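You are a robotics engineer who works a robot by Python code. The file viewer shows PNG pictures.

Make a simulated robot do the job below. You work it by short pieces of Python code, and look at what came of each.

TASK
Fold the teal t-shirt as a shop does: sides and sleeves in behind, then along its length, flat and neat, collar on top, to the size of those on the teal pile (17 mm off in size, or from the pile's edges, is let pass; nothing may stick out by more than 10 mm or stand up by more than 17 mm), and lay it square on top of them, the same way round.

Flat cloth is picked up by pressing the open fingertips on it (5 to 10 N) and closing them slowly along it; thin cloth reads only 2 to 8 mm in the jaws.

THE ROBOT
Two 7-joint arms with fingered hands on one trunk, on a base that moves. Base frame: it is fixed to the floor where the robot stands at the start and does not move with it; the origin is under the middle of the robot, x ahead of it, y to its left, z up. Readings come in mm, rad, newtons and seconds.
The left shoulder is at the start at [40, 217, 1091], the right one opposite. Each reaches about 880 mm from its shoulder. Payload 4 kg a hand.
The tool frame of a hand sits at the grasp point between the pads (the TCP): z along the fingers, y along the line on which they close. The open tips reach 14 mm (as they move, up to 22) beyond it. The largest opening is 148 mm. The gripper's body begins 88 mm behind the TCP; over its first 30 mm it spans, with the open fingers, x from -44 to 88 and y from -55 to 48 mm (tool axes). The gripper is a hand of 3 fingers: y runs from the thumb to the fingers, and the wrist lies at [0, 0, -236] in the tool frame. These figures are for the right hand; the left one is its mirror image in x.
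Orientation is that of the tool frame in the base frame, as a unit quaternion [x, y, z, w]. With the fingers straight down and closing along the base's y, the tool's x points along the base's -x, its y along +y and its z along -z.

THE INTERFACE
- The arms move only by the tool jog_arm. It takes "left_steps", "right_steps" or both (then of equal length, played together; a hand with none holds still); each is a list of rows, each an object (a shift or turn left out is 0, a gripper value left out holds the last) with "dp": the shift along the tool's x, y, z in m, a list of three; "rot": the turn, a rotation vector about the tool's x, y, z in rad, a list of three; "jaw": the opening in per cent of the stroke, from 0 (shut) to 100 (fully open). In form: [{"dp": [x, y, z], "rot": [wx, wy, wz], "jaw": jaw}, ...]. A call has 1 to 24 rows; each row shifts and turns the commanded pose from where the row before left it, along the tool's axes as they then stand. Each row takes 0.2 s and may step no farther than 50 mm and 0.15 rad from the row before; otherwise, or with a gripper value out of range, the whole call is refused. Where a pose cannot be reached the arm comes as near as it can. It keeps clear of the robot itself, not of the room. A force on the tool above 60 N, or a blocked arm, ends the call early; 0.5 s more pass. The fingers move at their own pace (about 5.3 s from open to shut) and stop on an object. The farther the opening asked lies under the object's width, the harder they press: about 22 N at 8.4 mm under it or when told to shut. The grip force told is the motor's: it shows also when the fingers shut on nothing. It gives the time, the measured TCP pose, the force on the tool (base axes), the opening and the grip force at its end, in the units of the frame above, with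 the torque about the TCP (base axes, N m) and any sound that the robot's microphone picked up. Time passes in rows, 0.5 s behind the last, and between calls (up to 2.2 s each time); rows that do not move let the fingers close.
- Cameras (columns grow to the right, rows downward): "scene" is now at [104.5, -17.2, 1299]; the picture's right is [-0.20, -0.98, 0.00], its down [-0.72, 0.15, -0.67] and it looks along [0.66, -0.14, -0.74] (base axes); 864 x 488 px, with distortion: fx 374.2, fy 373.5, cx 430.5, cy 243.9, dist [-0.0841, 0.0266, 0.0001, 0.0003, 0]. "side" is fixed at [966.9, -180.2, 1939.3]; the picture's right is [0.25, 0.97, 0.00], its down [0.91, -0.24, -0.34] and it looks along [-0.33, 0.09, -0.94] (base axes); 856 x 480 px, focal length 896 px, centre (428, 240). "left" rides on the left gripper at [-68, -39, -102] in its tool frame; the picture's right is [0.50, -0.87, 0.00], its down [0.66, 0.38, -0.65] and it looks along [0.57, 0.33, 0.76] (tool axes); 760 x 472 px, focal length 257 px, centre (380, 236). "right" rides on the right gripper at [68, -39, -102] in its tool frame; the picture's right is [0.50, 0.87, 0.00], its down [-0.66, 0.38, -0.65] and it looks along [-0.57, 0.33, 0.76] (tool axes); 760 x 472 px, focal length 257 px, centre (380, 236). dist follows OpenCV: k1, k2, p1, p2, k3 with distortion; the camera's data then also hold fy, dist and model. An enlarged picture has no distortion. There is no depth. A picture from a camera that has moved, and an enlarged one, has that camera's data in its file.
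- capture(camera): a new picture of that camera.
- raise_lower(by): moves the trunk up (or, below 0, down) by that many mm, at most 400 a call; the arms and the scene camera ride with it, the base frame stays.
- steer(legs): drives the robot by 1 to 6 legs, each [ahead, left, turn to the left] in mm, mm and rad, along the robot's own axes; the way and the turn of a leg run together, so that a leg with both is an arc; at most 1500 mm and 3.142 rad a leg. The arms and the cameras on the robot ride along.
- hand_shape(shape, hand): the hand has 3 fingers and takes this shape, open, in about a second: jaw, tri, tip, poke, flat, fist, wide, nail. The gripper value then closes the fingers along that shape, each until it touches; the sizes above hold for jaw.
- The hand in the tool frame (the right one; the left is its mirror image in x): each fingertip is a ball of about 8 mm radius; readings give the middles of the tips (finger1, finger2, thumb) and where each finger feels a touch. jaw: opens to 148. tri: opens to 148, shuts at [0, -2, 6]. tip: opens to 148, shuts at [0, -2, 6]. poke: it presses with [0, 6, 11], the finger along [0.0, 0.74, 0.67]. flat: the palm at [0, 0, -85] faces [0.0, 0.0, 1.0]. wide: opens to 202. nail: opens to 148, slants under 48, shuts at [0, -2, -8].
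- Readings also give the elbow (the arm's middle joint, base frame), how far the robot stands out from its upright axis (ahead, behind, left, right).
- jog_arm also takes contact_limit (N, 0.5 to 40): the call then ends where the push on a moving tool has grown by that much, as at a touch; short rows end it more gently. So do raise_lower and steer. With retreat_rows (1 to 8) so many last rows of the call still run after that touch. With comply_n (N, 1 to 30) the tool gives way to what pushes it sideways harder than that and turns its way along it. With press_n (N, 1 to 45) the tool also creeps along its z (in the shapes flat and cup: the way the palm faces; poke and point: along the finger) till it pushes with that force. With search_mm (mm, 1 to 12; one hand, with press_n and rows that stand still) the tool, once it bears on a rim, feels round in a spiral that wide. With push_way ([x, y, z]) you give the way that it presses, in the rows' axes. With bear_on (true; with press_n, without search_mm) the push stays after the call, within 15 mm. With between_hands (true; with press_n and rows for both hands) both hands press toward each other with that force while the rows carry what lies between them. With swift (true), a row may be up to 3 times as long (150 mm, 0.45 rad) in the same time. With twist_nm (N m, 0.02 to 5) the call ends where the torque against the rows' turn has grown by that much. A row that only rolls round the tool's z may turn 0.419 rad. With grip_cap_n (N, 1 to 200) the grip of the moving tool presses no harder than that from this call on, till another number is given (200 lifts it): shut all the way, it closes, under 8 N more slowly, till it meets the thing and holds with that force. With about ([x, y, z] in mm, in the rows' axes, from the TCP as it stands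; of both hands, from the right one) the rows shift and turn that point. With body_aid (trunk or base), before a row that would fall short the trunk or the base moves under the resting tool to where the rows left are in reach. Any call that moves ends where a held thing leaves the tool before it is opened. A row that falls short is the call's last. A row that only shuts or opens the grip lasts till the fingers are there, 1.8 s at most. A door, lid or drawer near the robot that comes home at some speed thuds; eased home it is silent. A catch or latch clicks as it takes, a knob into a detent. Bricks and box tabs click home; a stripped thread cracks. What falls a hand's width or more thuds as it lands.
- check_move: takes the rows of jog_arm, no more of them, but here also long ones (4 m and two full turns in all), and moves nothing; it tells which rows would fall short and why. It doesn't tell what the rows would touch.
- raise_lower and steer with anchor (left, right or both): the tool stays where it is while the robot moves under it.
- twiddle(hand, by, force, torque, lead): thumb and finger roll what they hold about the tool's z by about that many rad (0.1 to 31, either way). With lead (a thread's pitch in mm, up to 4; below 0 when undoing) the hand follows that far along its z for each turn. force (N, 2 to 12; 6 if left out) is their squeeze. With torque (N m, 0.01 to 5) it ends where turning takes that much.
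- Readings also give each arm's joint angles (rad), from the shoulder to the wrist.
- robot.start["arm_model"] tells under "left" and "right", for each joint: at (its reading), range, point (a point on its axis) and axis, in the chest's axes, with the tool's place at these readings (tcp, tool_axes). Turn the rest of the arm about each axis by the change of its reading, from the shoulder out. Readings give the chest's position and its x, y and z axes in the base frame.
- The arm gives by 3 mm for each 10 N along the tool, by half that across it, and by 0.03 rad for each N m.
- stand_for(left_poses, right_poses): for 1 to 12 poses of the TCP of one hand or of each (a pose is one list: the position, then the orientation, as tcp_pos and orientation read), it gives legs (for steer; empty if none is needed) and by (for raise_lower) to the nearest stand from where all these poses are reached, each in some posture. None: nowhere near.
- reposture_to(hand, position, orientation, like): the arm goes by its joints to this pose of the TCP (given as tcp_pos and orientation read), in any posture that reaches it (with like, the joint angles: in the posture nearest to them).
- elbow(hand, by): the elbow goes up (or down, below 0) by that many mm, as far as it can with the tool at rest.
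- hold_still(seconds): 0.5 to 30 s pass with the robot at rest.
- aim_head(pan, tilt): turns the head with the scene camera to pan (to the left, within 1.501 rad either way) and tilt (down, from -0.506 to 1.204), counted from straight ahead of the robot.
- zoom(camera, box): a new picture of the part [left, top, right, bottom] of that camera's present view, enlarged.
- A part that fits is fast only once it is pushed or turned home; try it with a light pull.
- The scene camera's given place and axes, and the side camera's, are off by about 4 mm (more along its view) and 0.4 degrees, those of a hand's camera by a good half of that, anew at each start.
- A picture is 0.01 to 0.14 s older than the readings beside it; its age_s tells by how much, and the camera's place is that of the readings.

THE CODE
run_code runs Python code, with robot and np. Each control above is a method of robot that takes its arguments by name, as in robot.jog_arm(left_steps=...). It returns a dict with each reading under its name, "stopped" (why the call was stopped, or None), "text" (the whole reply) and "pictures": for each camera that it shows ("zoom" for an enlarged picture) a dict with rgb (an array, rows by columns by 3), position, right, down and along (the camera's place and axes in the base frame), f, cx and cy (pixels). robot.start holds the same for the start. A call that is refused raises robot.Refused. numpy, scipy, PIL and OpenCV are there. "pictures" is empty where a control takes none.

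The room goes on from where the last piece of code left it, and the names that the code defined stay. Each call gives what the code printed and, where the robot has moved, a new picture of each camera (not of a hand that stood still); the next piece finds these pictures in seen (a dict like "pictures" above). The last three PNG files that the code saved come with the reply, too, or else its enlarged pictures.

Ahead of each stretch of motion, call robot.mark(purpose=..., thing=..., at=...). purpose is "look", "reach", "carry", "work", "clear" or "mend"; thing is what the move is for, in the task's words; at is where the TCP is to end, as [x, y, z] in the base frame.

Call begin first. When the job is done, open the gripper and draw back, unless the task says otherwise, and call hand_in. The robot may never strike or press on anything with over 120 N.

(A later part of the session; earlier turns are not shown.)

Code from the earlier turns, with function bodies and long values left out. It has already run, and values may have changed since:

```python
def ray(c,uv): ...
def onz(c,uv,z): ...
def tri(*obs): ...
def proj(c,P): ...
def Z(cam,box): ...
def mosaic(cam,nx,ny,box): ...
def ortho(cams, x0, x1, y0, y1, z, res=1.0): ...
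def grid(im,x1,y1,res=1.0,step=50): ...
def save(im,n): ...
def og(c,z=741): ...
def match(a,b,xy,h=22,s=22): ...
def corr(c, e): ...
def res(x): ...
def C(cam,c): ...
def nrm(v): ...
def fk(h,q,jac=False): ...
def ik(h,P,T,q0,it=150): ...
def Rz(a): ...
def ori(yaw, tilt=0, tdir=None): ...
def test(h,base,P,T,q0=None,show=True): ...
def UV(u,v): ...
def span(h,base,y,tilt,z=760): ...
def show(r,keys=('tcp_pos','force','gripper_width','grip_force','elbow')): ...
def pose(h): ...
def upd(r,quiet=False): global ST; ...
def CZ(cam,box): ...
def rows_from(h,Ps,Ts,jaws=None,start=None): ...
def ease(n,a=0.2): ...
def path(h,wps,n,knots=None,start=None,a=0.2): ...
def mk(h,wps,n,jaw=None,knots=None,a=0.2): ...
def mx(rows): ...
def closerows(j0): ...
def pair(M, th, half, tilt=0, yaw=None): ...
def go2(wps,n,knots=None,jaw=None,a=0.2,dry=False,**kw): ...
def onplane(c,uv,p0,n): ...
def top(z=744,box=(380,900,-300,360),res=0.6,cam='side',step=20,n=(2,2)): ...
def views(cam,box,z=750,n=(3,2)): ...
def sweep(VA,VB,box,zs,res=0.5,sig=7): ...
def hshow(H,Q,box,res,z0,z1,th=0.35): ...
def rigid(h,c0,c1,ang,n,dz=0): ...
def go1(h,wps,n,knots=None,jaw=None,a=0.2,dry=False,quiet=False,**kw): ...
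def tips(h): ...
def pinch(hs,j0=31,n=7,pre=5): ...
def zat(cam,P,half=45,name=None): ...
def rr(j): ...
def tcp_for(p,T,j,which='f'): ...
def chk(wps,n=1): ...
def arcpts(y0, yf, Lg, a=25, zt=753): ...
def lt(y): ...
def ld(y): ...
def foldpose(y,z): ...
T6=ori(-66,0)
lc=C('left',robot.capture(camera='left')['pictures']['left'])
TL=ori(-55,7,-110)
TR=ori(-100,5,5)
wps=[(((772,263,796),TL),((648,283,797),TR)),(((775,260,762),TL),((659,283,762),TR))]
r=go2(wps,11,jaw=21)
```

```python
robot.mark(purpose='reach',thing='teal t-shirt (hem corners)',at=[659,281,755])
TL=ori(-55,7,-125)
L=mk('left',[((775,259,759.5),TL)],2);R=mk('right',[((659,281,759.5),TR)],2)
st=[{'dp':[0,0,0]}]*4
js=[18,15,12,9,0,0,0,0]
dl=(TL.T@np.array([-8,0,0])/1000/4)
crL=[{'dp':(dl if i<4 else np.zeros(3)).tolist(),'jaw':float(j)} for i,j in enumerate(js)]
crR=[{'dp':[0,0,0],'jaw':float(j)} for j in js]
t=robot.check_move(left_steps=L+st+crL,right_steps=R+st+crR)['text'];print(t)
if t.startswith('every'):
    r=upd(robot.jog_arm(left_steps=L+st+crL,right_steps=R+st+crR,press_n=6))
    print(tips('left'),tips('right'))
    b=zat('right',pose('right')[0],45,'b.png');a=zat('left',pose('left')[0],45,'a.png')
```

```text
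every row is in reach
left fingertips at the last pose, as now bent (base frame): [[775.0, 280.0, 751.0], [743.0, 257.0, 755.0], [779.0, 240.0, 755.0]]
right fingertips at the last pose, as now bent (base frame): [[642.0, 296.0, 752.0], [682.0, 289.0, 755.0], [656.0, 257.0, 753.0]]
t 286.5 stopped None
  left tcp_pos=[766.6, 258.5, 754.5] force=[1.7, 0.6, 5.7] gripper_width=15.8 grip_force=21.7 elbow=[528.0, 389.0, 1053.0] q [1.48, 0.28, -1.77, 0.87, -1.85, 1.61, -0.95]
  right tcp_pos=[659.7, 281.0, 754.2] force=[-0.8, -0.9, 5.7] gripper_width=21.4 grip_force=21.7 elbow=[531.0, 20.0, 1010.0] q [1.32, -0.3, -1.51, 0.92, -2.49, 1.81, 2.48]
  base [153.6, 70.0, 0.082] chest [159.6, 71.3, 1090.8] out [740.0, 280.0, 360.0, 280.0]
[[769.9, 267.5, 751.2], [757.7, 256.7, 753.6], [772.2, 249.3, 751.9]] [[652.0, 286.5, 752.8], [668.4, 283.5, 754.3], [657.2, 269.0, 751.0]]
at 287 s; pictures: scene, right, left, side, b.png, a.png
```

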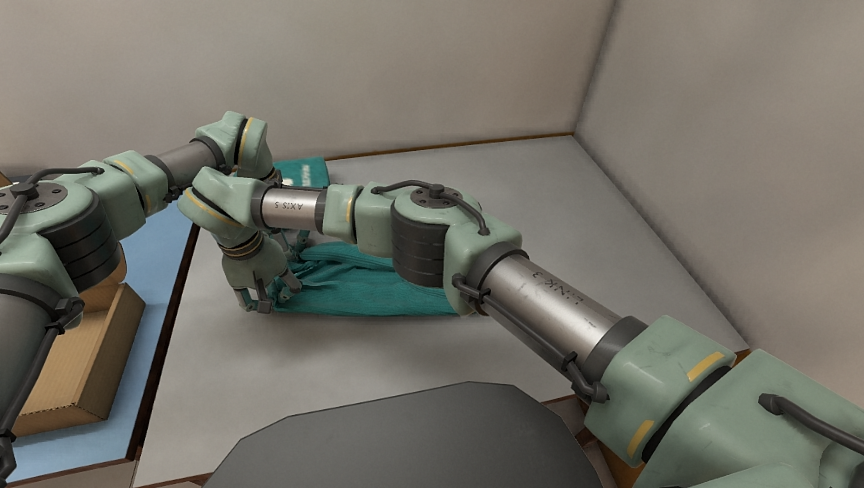

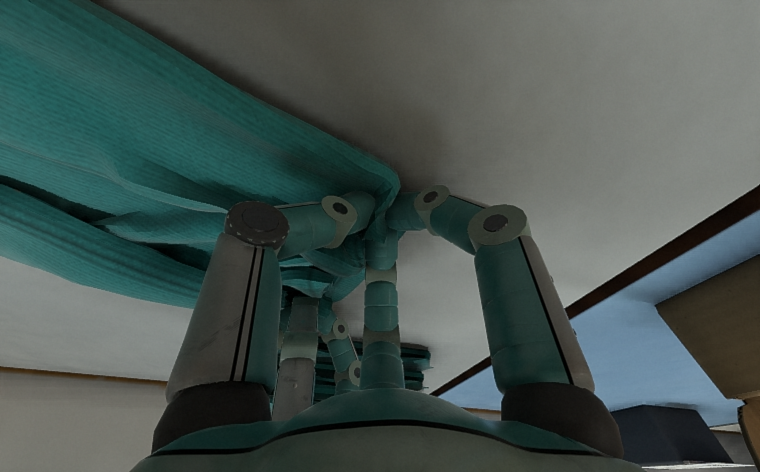

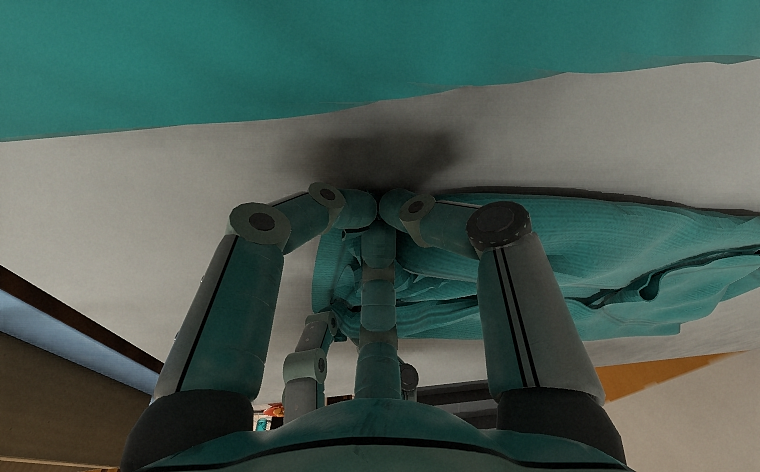

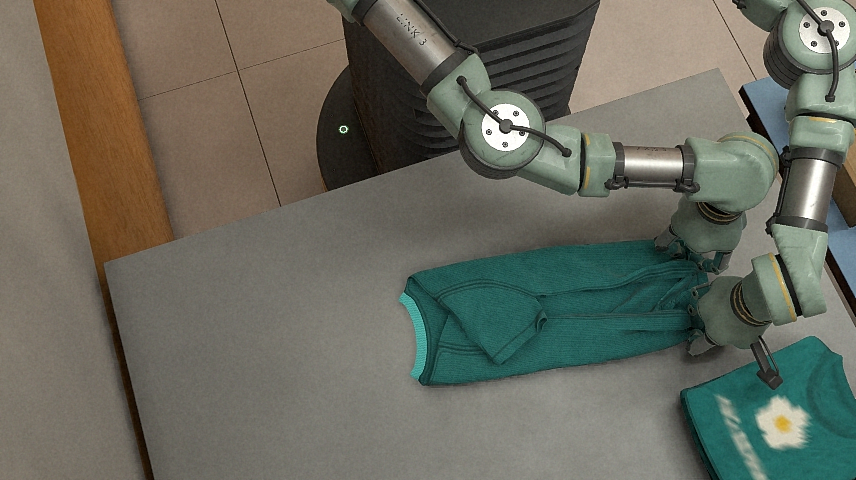

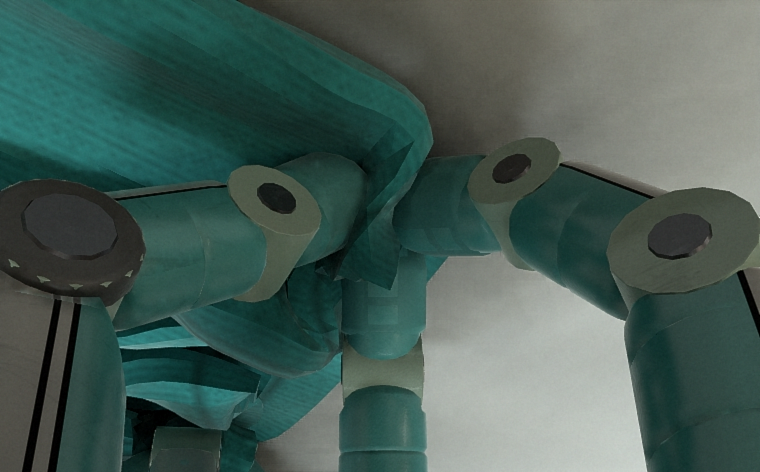

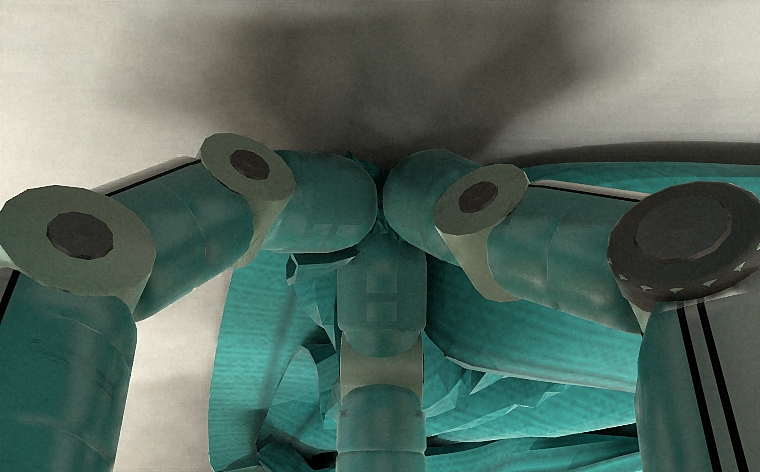

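```python
robot.mark(purpose='work',thing='teal t-shirt (fold along its length)',at=[636,275,792])
r=go2([(((762,260,772),TL),((652,281,772),TR)),(((748,256,792),ori(-50,8,-120)),((636,272,792),ori(-95,6,10)))],8,jaw=0)
if r:
    a=zat('left',pose('left')[0]+[-10,-10,-15],55,'a.png');c=zat('scene',(700,240,775),80,'c.png')
    save(top(z=750,box=(560,840,-180,320),res=0.5,cam='side',n=(3,2)),'t1.png')
```

```text
t 288.7 stopped None
  left tcp_pos=[747.9, 256.0, 789.2] force=[0.1, 0.4, 0.1] gripper_width=12.7 grip_force=10.1 elbow=[520.0, 417.0, 1077.0] q [1.54, 0.36, -1.76, 1.07, -1.86, 1.64, -0.77]
  right tcp_pos=[636.3, 271.8, 788.5] force=[1.0, 0.2, -1.9] gripper_width=17.1 grip_force=21.8 elbow=[547.0, -7.0, 1028.0] q [1.38, -0.22, -1.52, 1.17, -2.48, 1.89, 2.5]
  base [153.6, 70.0, 0.082] chest [160.8, 71.9, 1090.7] out [720.0, 280.0, 390.0, 280.0]
at 289 s; pictures: scene, right, left, side, a.png, c.png, t1.png
```

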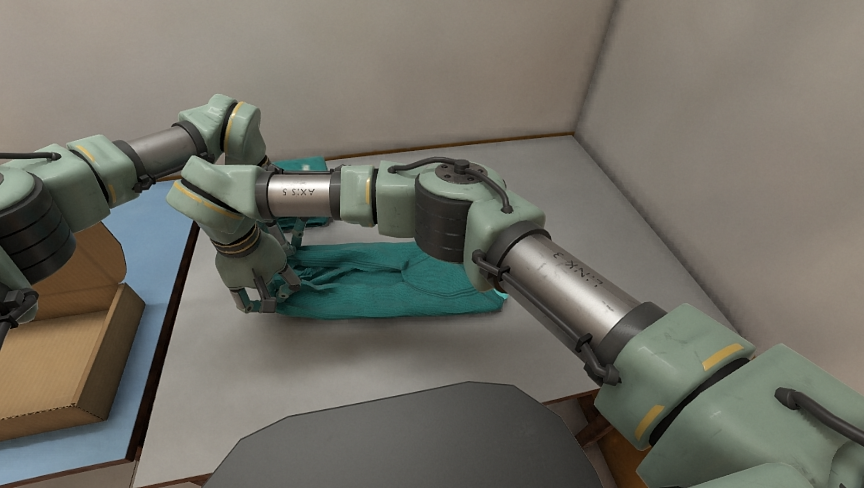

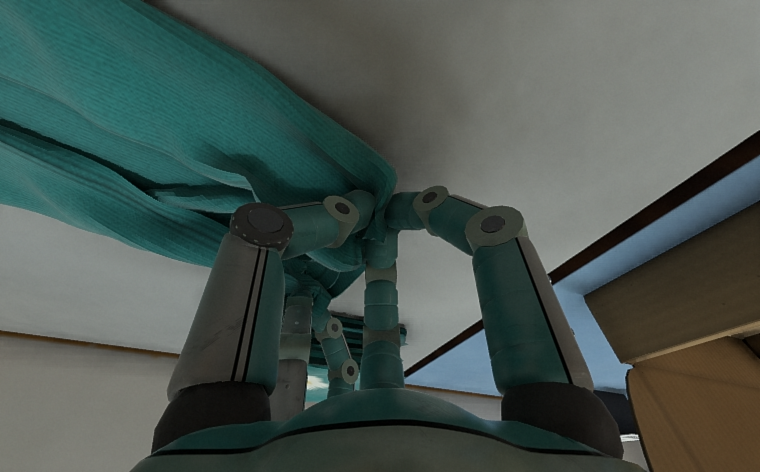

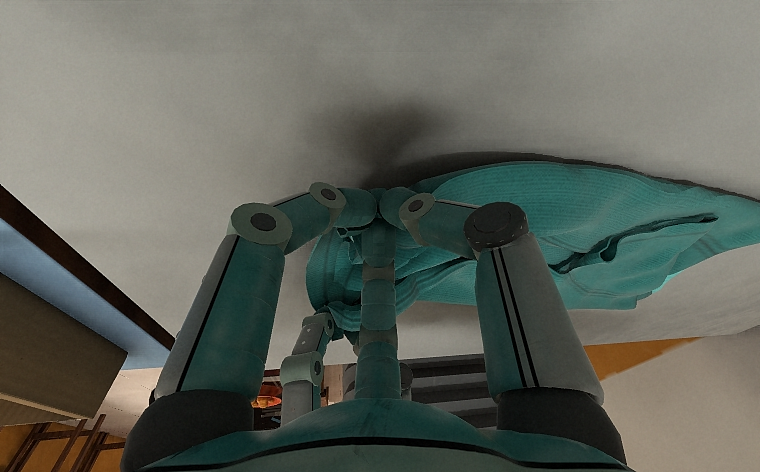

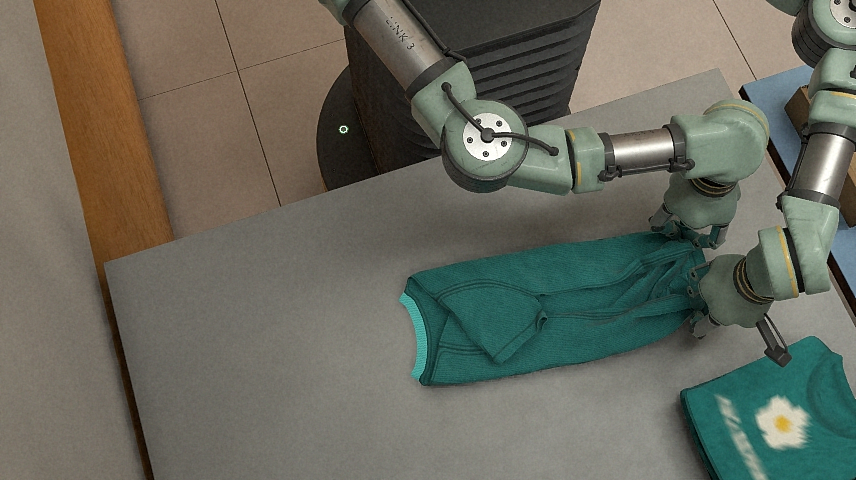

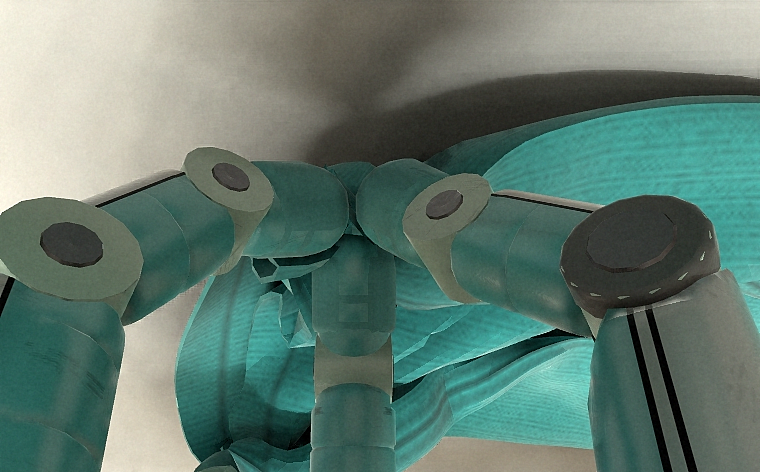

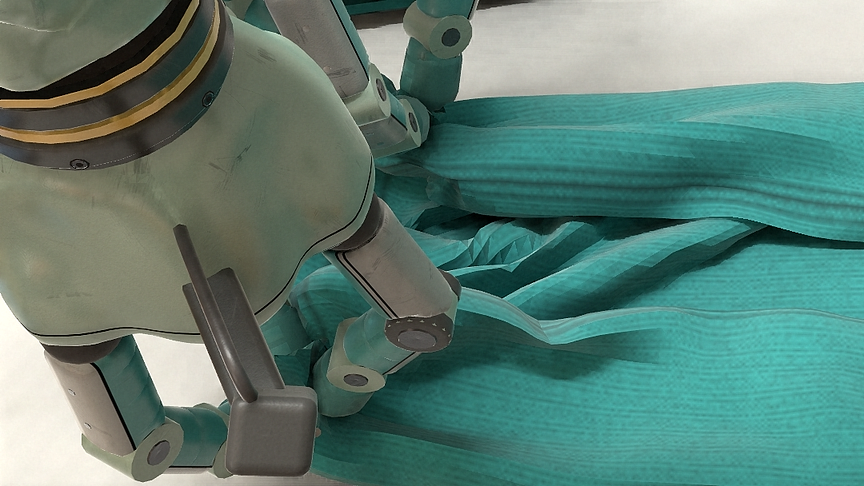

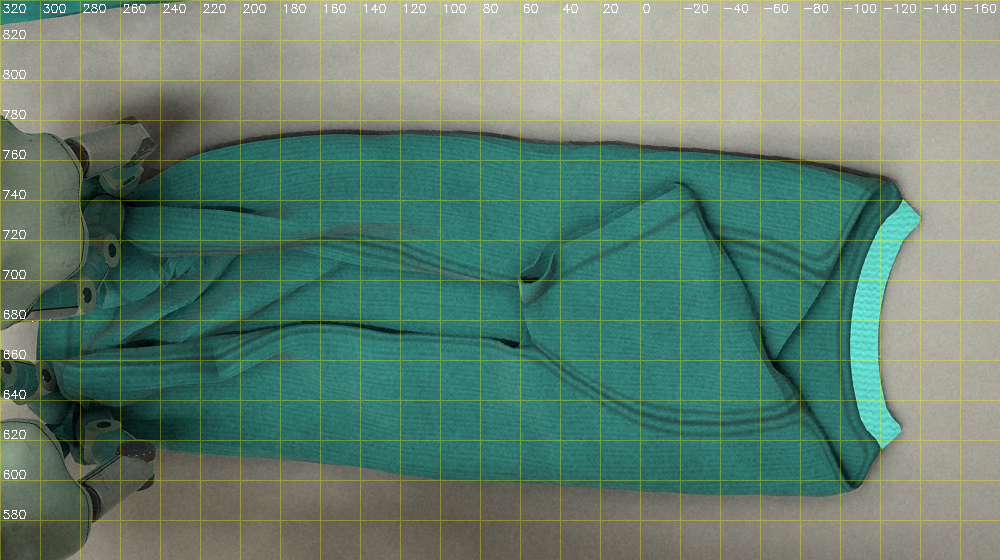

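```python
robot.mark(purpose='work',thing='teal t-shirt (fold along its length)',at=[620,-88,783])
def fp(y,z):
    xm=np.interp(y,[-98,264],[677,692]);dy=np.interp(y,[-98,264],[-9,-8]);hx=57
    return (((xm+hx,y+dy,z),ori(np.interp(y,[-98,264],[-35,-50]),np.interp(y,[-98,-40,60,264],[19,14,9,8]),np.interp(y,[-98,60,264],[-60,-90,-120]))),
            ((xm-hx,y-dy,z),ori(-93,np.interp(y,[-98,264],[15,6]),np.interp(y,[-98,264],[30,10]))))
path_=[(228,828),(180,868),(120,890),(60,890),(0,872),(-45,842),(-78,808),(-96,784)]
wps=[fp(*p) for p in path_]
r=go2(wps,24,jaw=0)
if r:
    save(top(z=755,box=(540,840,-180,140),res=0.35,cam='side',n=(2,2)),'t1.png')
    c=zat('scene',(680,-10,770),120,'c.png');b=zat('right',(640,-80,765),70,'b.png')
```

```text
t 295.0 stopped None
  left tcp_pos=[734.9, -104.8, 784.4] force=[0.1, -0.5, 1.5] gripper_width=12.7 grip_force=9.8 elbow=[526.0, 184.0, 1046.0] q [1.44, -0.29, -1.66, 0.82, -2.0, 1.32, 0.05]
  right tcp_pos=[619.4, -87.6, 783.3] force=[1.1, 1.0, -0.6] gripper_width=17.1 grip_force=22.2 elbow=[476.0, -383.0, 1010.0] q [1.23, 0.87, -1.41, 2.18, -2.54, 1.72, 2.48]
  base [153.6, 70.0, 0.082] chest [160.3, 68.3, 1090.7] out [650.0, 280.0, 280.0, 550.0]
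at 295 s; pictures: scene, right, left, side, t1.png, c.png, b.png
```

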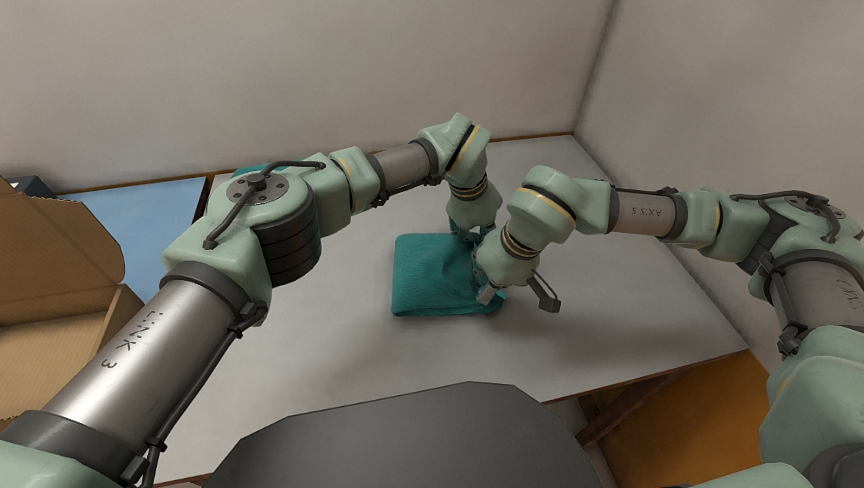

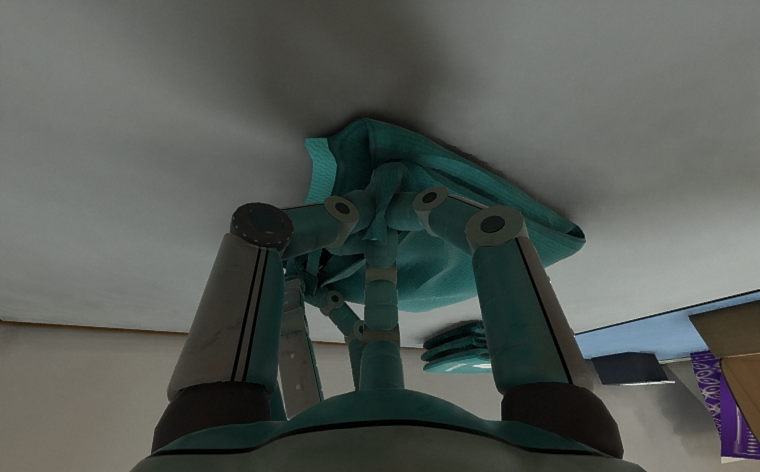

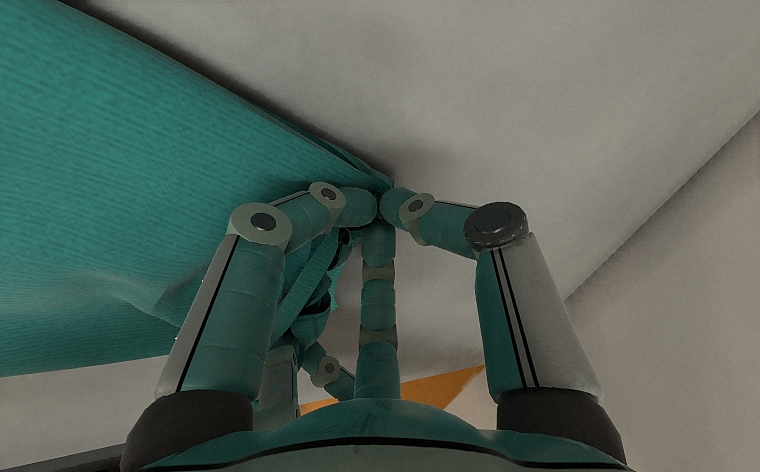

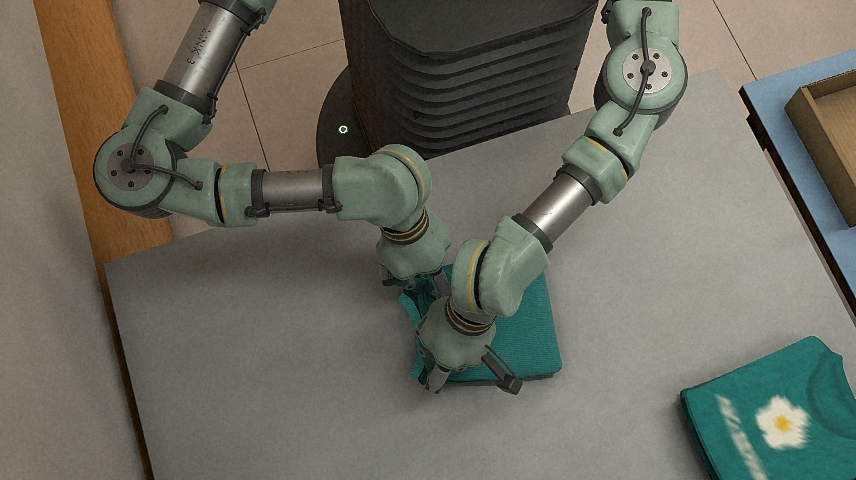

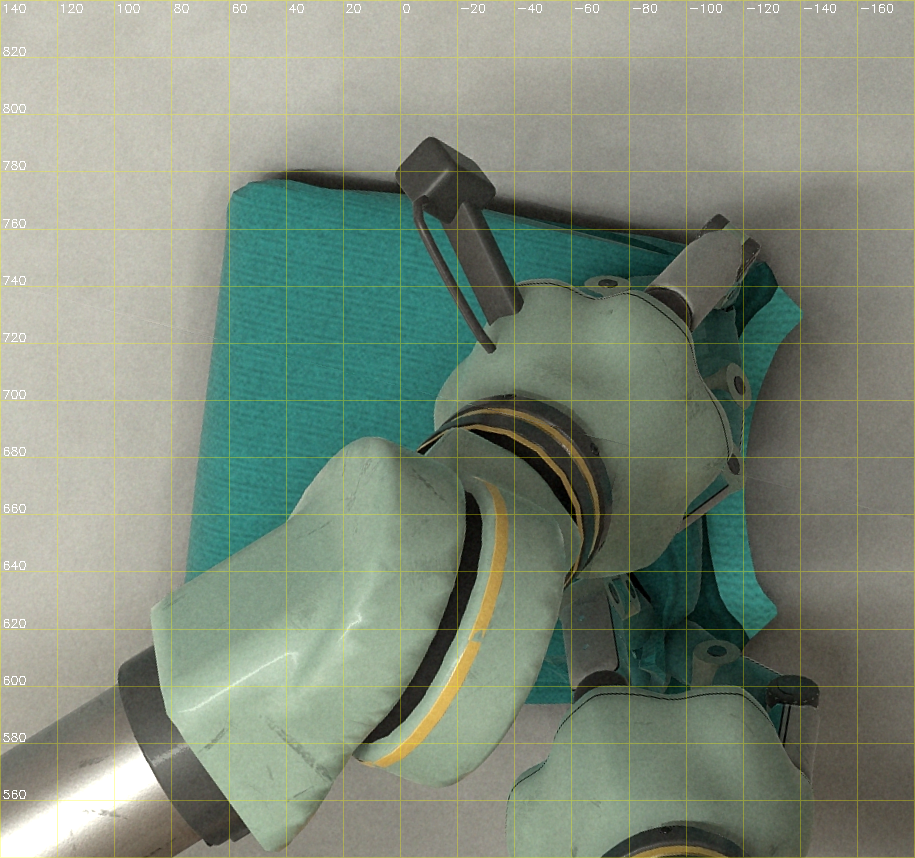

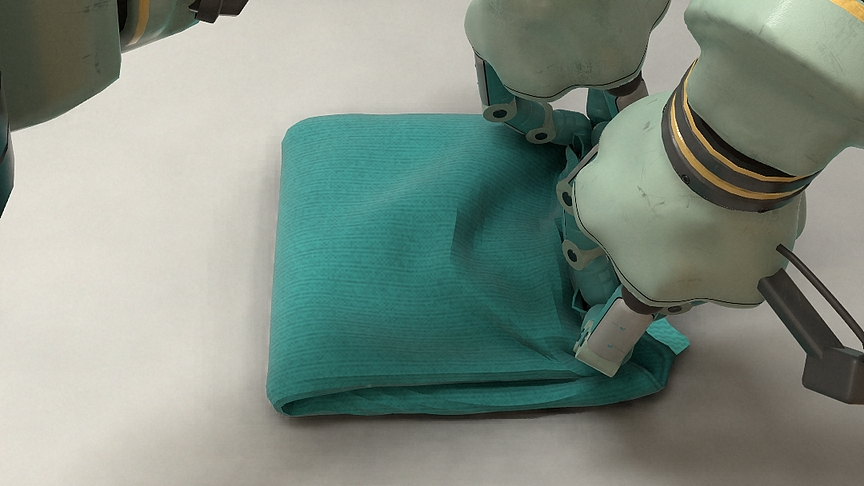

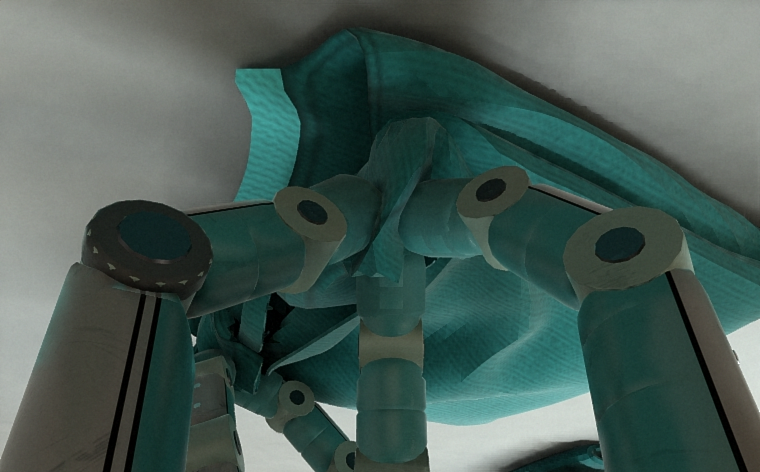

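```python
robot.mark(purpose='mend',thing='teal t-shirt (re-lay the lengthwise fold 13 mm longer)',at=[620,-62,781])
def fp2(y,z,rt,rd):
    (pl,tl),(pr,tr)=fp(y,z)
    return (pl,tl),(pr,ori(-93,rt,rd))
wps=[fp2(-72,815,15,30),fp2(-30,852,14,30),fp2(30,880,13,30),fp2(92,886,12,30)]
r=go2(wps,11,jaw=0)
wps=[fp2(40,878,15,40),fp2(-14,846,22,55),fp2(-50,810,28,62),fp2(-70,783,30,65)]
r=go2(wps,13,jaw=0)
if r:
    save(top(z=755,box=(540,840,-180,140),res=0.35,cam='side',n=(2,2)),'t1.png')
    c=zat('scene',(680,-10,770),120,'c.png');b=zat('right',(640,-70,765),70,'b.png')
```

```text
t 298.5 stopped None
  left tcp_pos=[741.3, 83.5, 885.8] force=[0.0, -0.5, 0.7] gripper_width=12.7 grip_force=9.6 elbow=[541.0, 318.0, 1128.0] q [1.67, 0.08, -1.68, 1.06, -1.85, 1.71, -0.38]
  right tcp_pos=[626.9, 101.7, 886.2] force=[0.5, -0.4, -1.6] gripper_width=17.1 grip_force=22.1 elbow=[574.0, -199.0, 1073.0] q [1.5, 0.31, -1.39, 1.91, -2.46, 2.03, 2.59]
  base [153.6, 70.0, 0.082] chest [160.8, 70.1, 1092.2] out [700.0, 280.0, 290.0, 360.0]
t 302.1 stopped None
  left tcp_pos=[735.1, -79.8, 782.9] force=[-0.2, -0.1, 1.4] gripper_width=12.7 grip_force=9.5 elbow=[530.0, 200.0, 1046.0] q [1.45, -0.24, -1.65, 0.84, -1.98, 1.38, -0.02]
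  right tcp_pos=[621.2, -62.0, 782.8] force=[0.0, -0.6, -0.3] gripper_width=16.4 grip_force=22.2 elbow=[432.0, -410.0, 968.0] q [0.96, 0.96, -1.13, 2.14, -2.3, 1.38, 2.39]
  base [153.6, 70.0, 0.082] chest [160.1, 68.1, 1089.4] out [660.0, 280.0, 280.0, 580.0]
at 302 s; pictures: scene, right, left, side, t1.png, c.png, b.png
```

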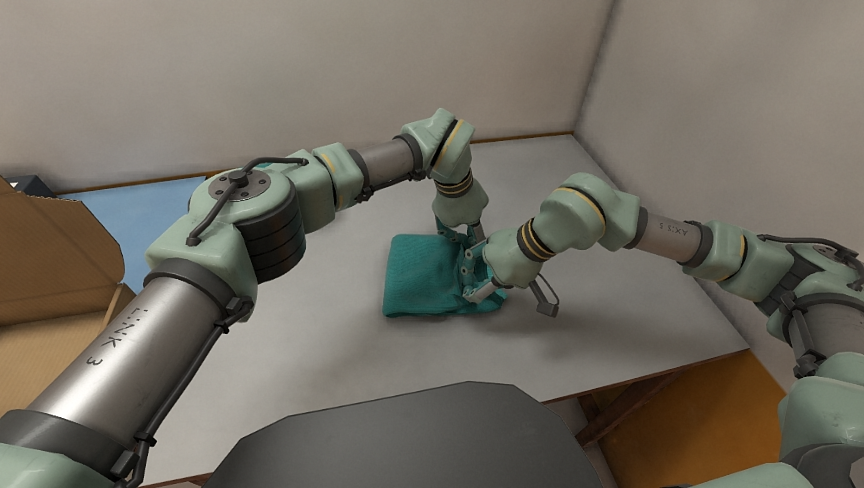

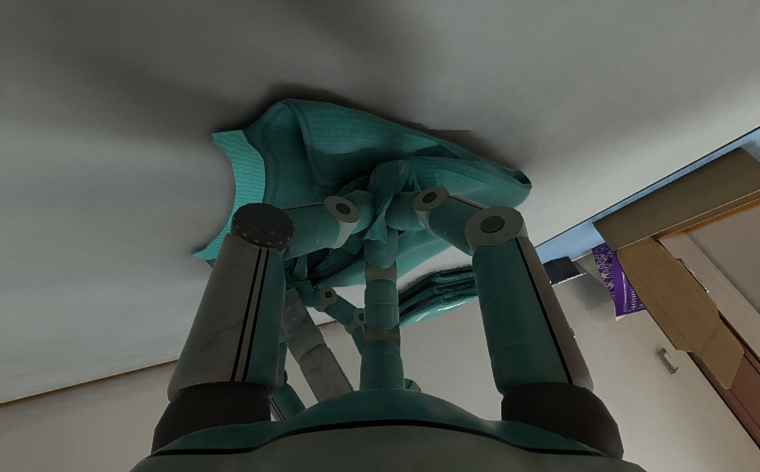

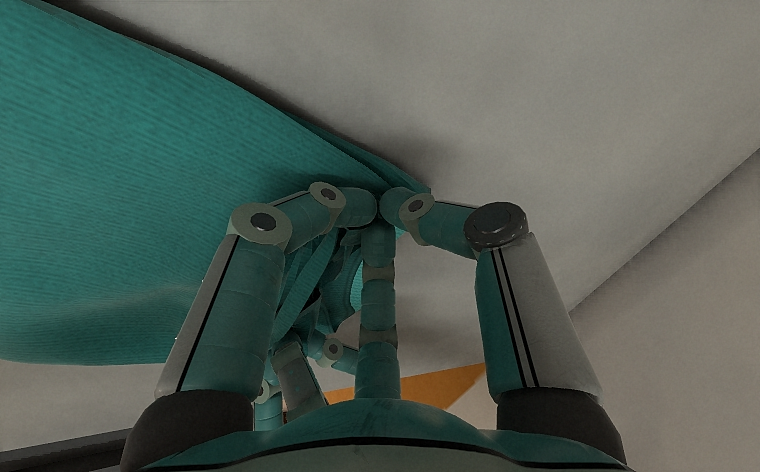

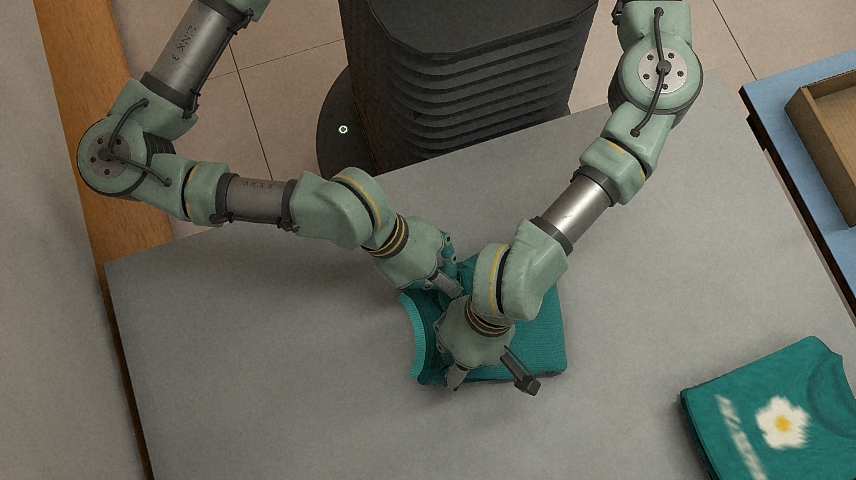

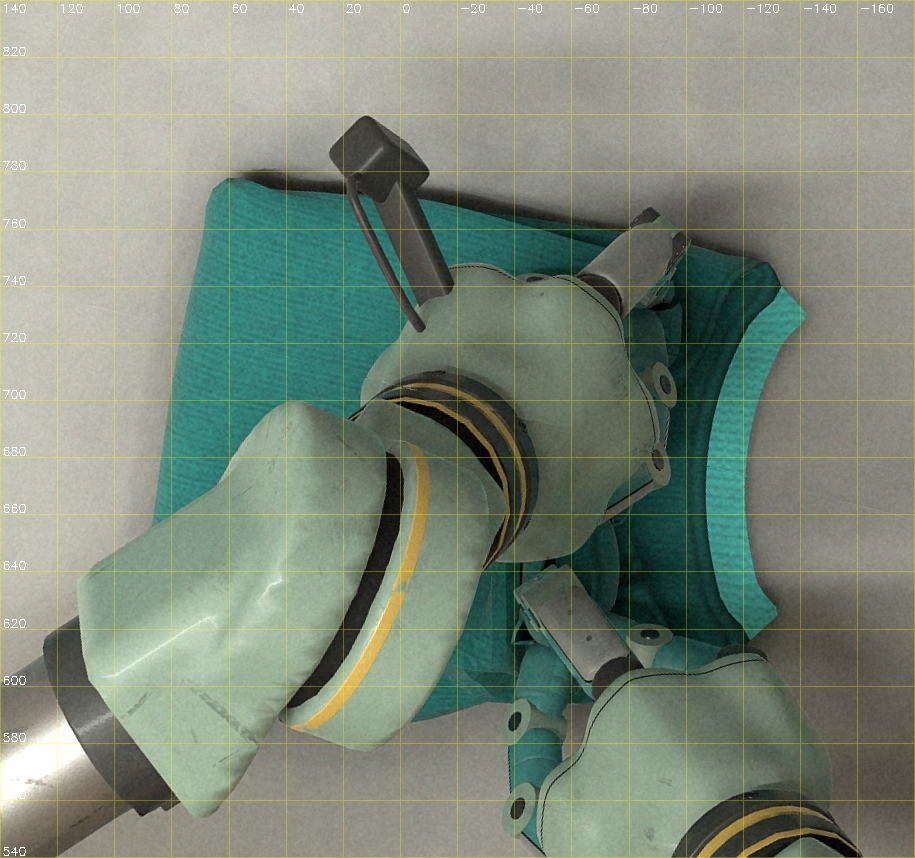

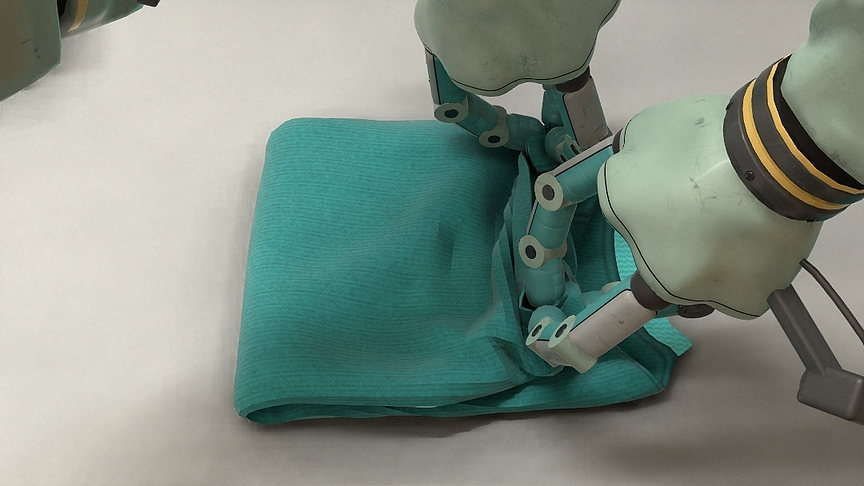

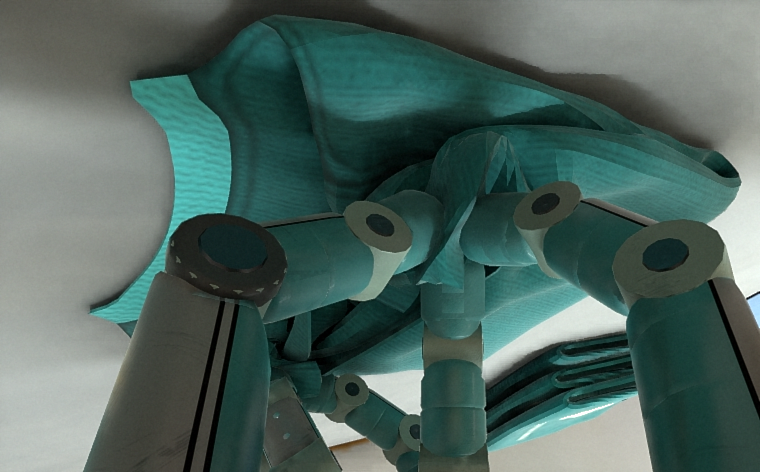

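```python
robot.mark(purpose='work',thing='teal t-shirt (let the hem down)',at=[620,-76,783])
Pl,Tl=pose('left');Pr,Tr=pose('right')
js=[0,0,12,15.5,19,22.5,25,25,25]
r=go2([((Pl+[1,-4,0],Tl),(Pr+[0,-6,-1],Tr)),((Pl+[1,-10,1],Tl),(Pr+[-1,-14,0],Tr))],9,knots=[0,0.25,1],jaw=js)
print(tips('left'),tips('right'))
c=zat('scene',(680,-70,770),75,'c.png');b=zat('right',(640,-80,765),60,'b.png');a=zat('left',(715,-90,765),60,'a.png')
```

```text
t 304.8 stopped None
  left tcp_pos=[736.3, -89.2, 783.8] force=[0.1, -0.1, 1.1] gripper_width=35.6 grip_force=0.1 elbow=[527.0, 187.0, 1046.0] q [1.45, -0.28, -1.65, 0.78, -1.97, 1.38, -0.05]
  right tcp_pos=[620.3, -76.3, 782.5] force=[0.4, -0.6, -0.5] gripper_width=36.6 grip_force=0.0 elbow=[422.0, -419.0, 972.0] q [0.95, 1.0, -1.12, 2.14, -2.27, 1.36, 2.36]
  base [153.6, 70.0, 0.082] chest [160.1, 68.0, 1089.4] out [660.0, 280.0, 280.0, 580.0]
[[740.4, -65.3, 772.5], [713.7, -102.3, 777.6], [757.8, -105.2, 784.5]] [[600.3, -59.9, 779.7], [644.5, -64.4, 787.2], [621.9, -96.3, 764.6]]
at 305 s; pictures: scene, right, left, side, c.png, b.png, a.png
```

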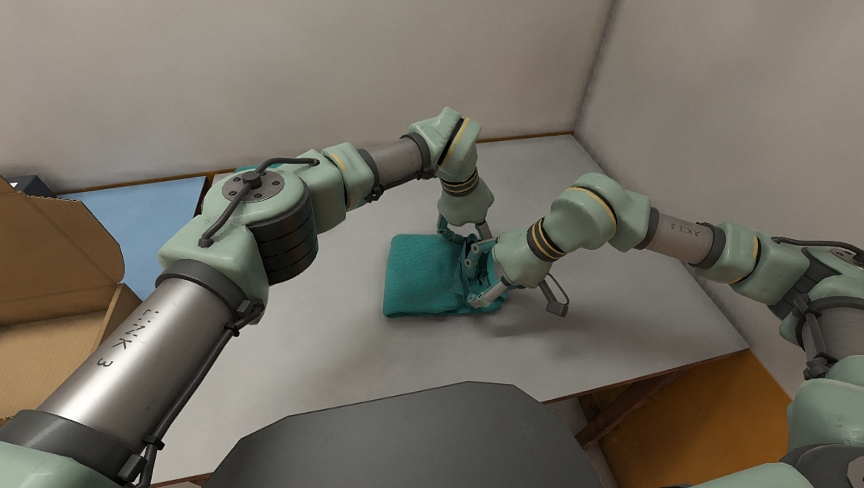

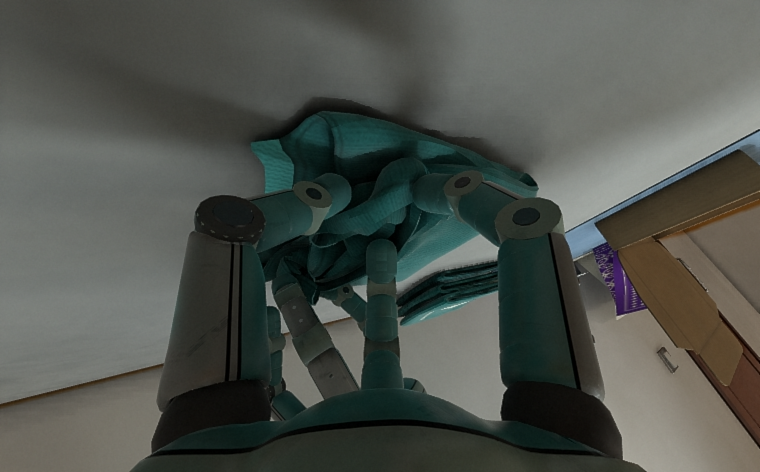

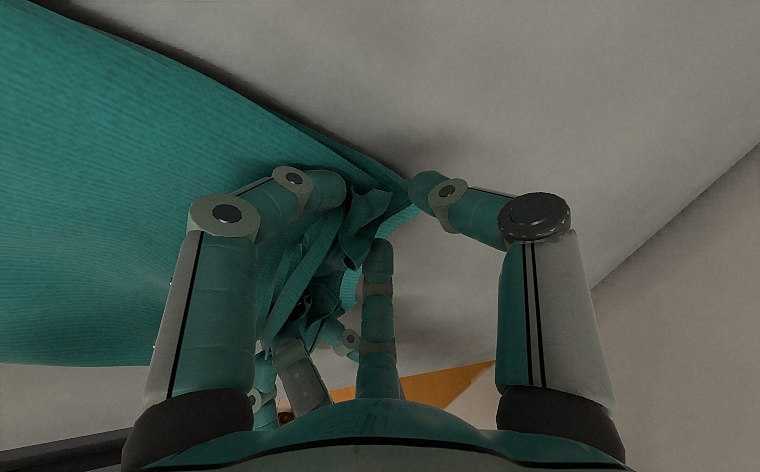

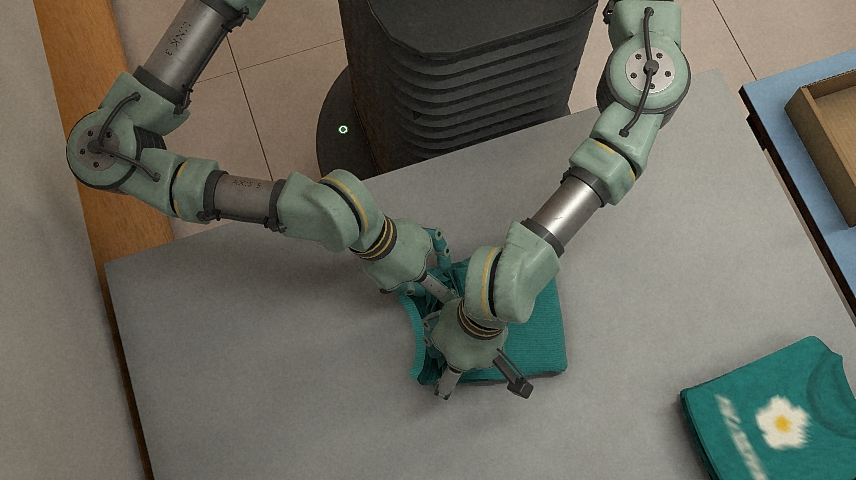

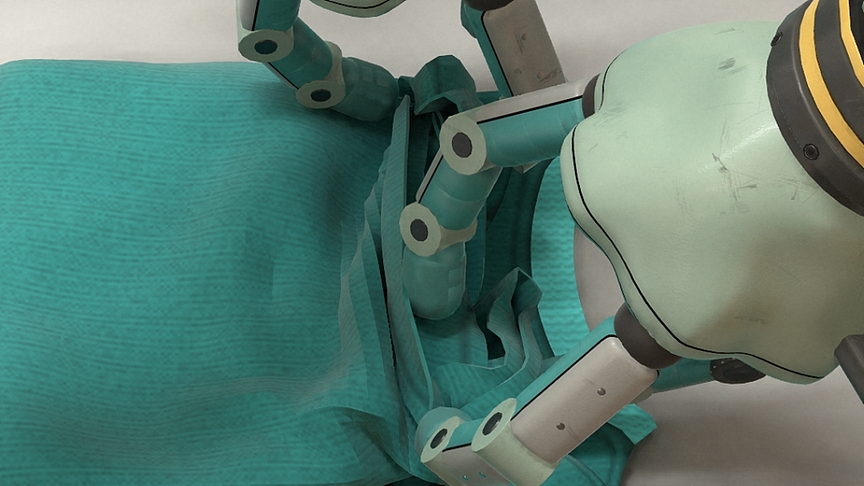

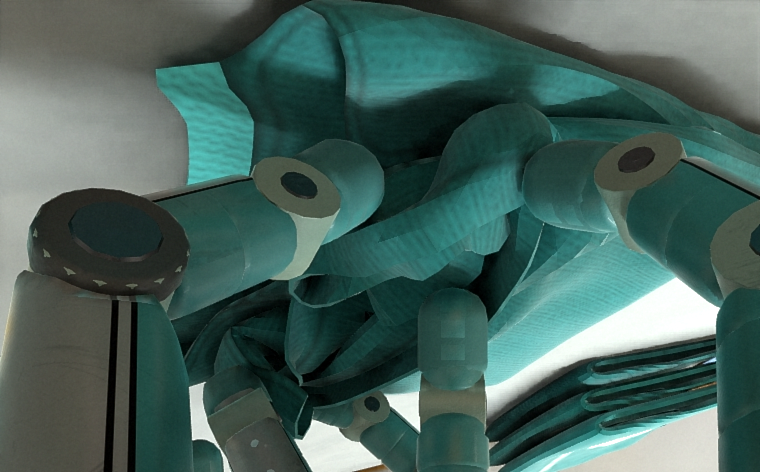

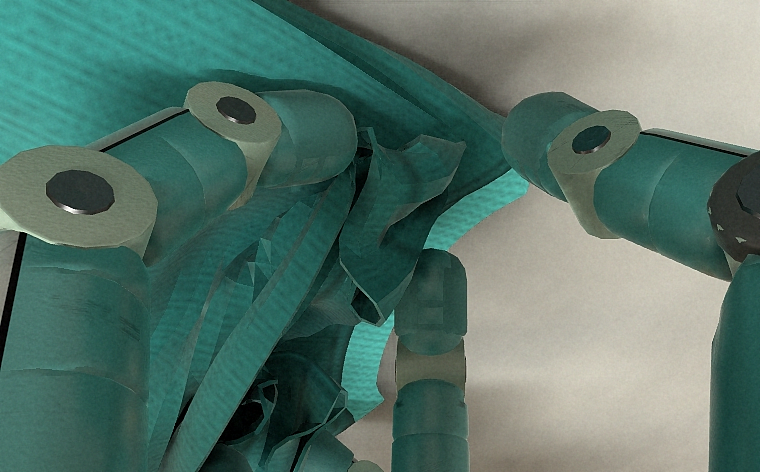

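```python
robot.mark(purpose='work',thing='teal t-shirt (smooth the hem)',at=[737,-140,783])
Pl,Tl=pose('left');Pr,Tr=pose('right')
Tl2=ori(-35,24,-55)
wps=[((Pl+[0,-10,-1],Tl),(Pr+[-8,-3,22],Tr)),
     ((Pl+[1,-48,0],Tl2),(Pr+[-25,15,50],ori(-93,15,50))),
     ((Pl+[12,-62,40],ori(-35,28,-50)),(Pr+[-25,40,55],ori(-93,5,0)))]
r=go2(wps,13,knots=[0,0.2,0.65,1])
if r:
    c=zat('scene',(680,-60,770),85,'c.png');b=zat('right',(660,-70,765),70,'b.png');a=zat('left',(700,-80,765),70,'a.png')
```

```text
t 307.9 stopped None
  left tcp_pos=[747.0, -151.6, 824.6] force=[-0.4, -1.3, 1.7] gripper_width=35.6 grip_force=0.1 elbow=[523.0, 170.0, 1058.0] q [1.48, -0.33, -1.62, 0.87, -2.09, 1.2, 0.22]
  right tcp_pos=[595.4, -36.4, 838.4] force=[0.3, -0.6, -1.0] gripper_width=36.6 grip_force=0.2 elbow=[534.0, -312.0, 1046.0] q [1.41, 0.64, -1.42, 2.13, -2.44, 2.08, 2.46]
  base [153.6, 70.0, 0.082] chest [160.4, 68.6, 1089.4] out [640.0, 280.0, 280.0, 480.0]
at 308 s; pictures: scene, right, left, side, c.png, b.png, a.png
```

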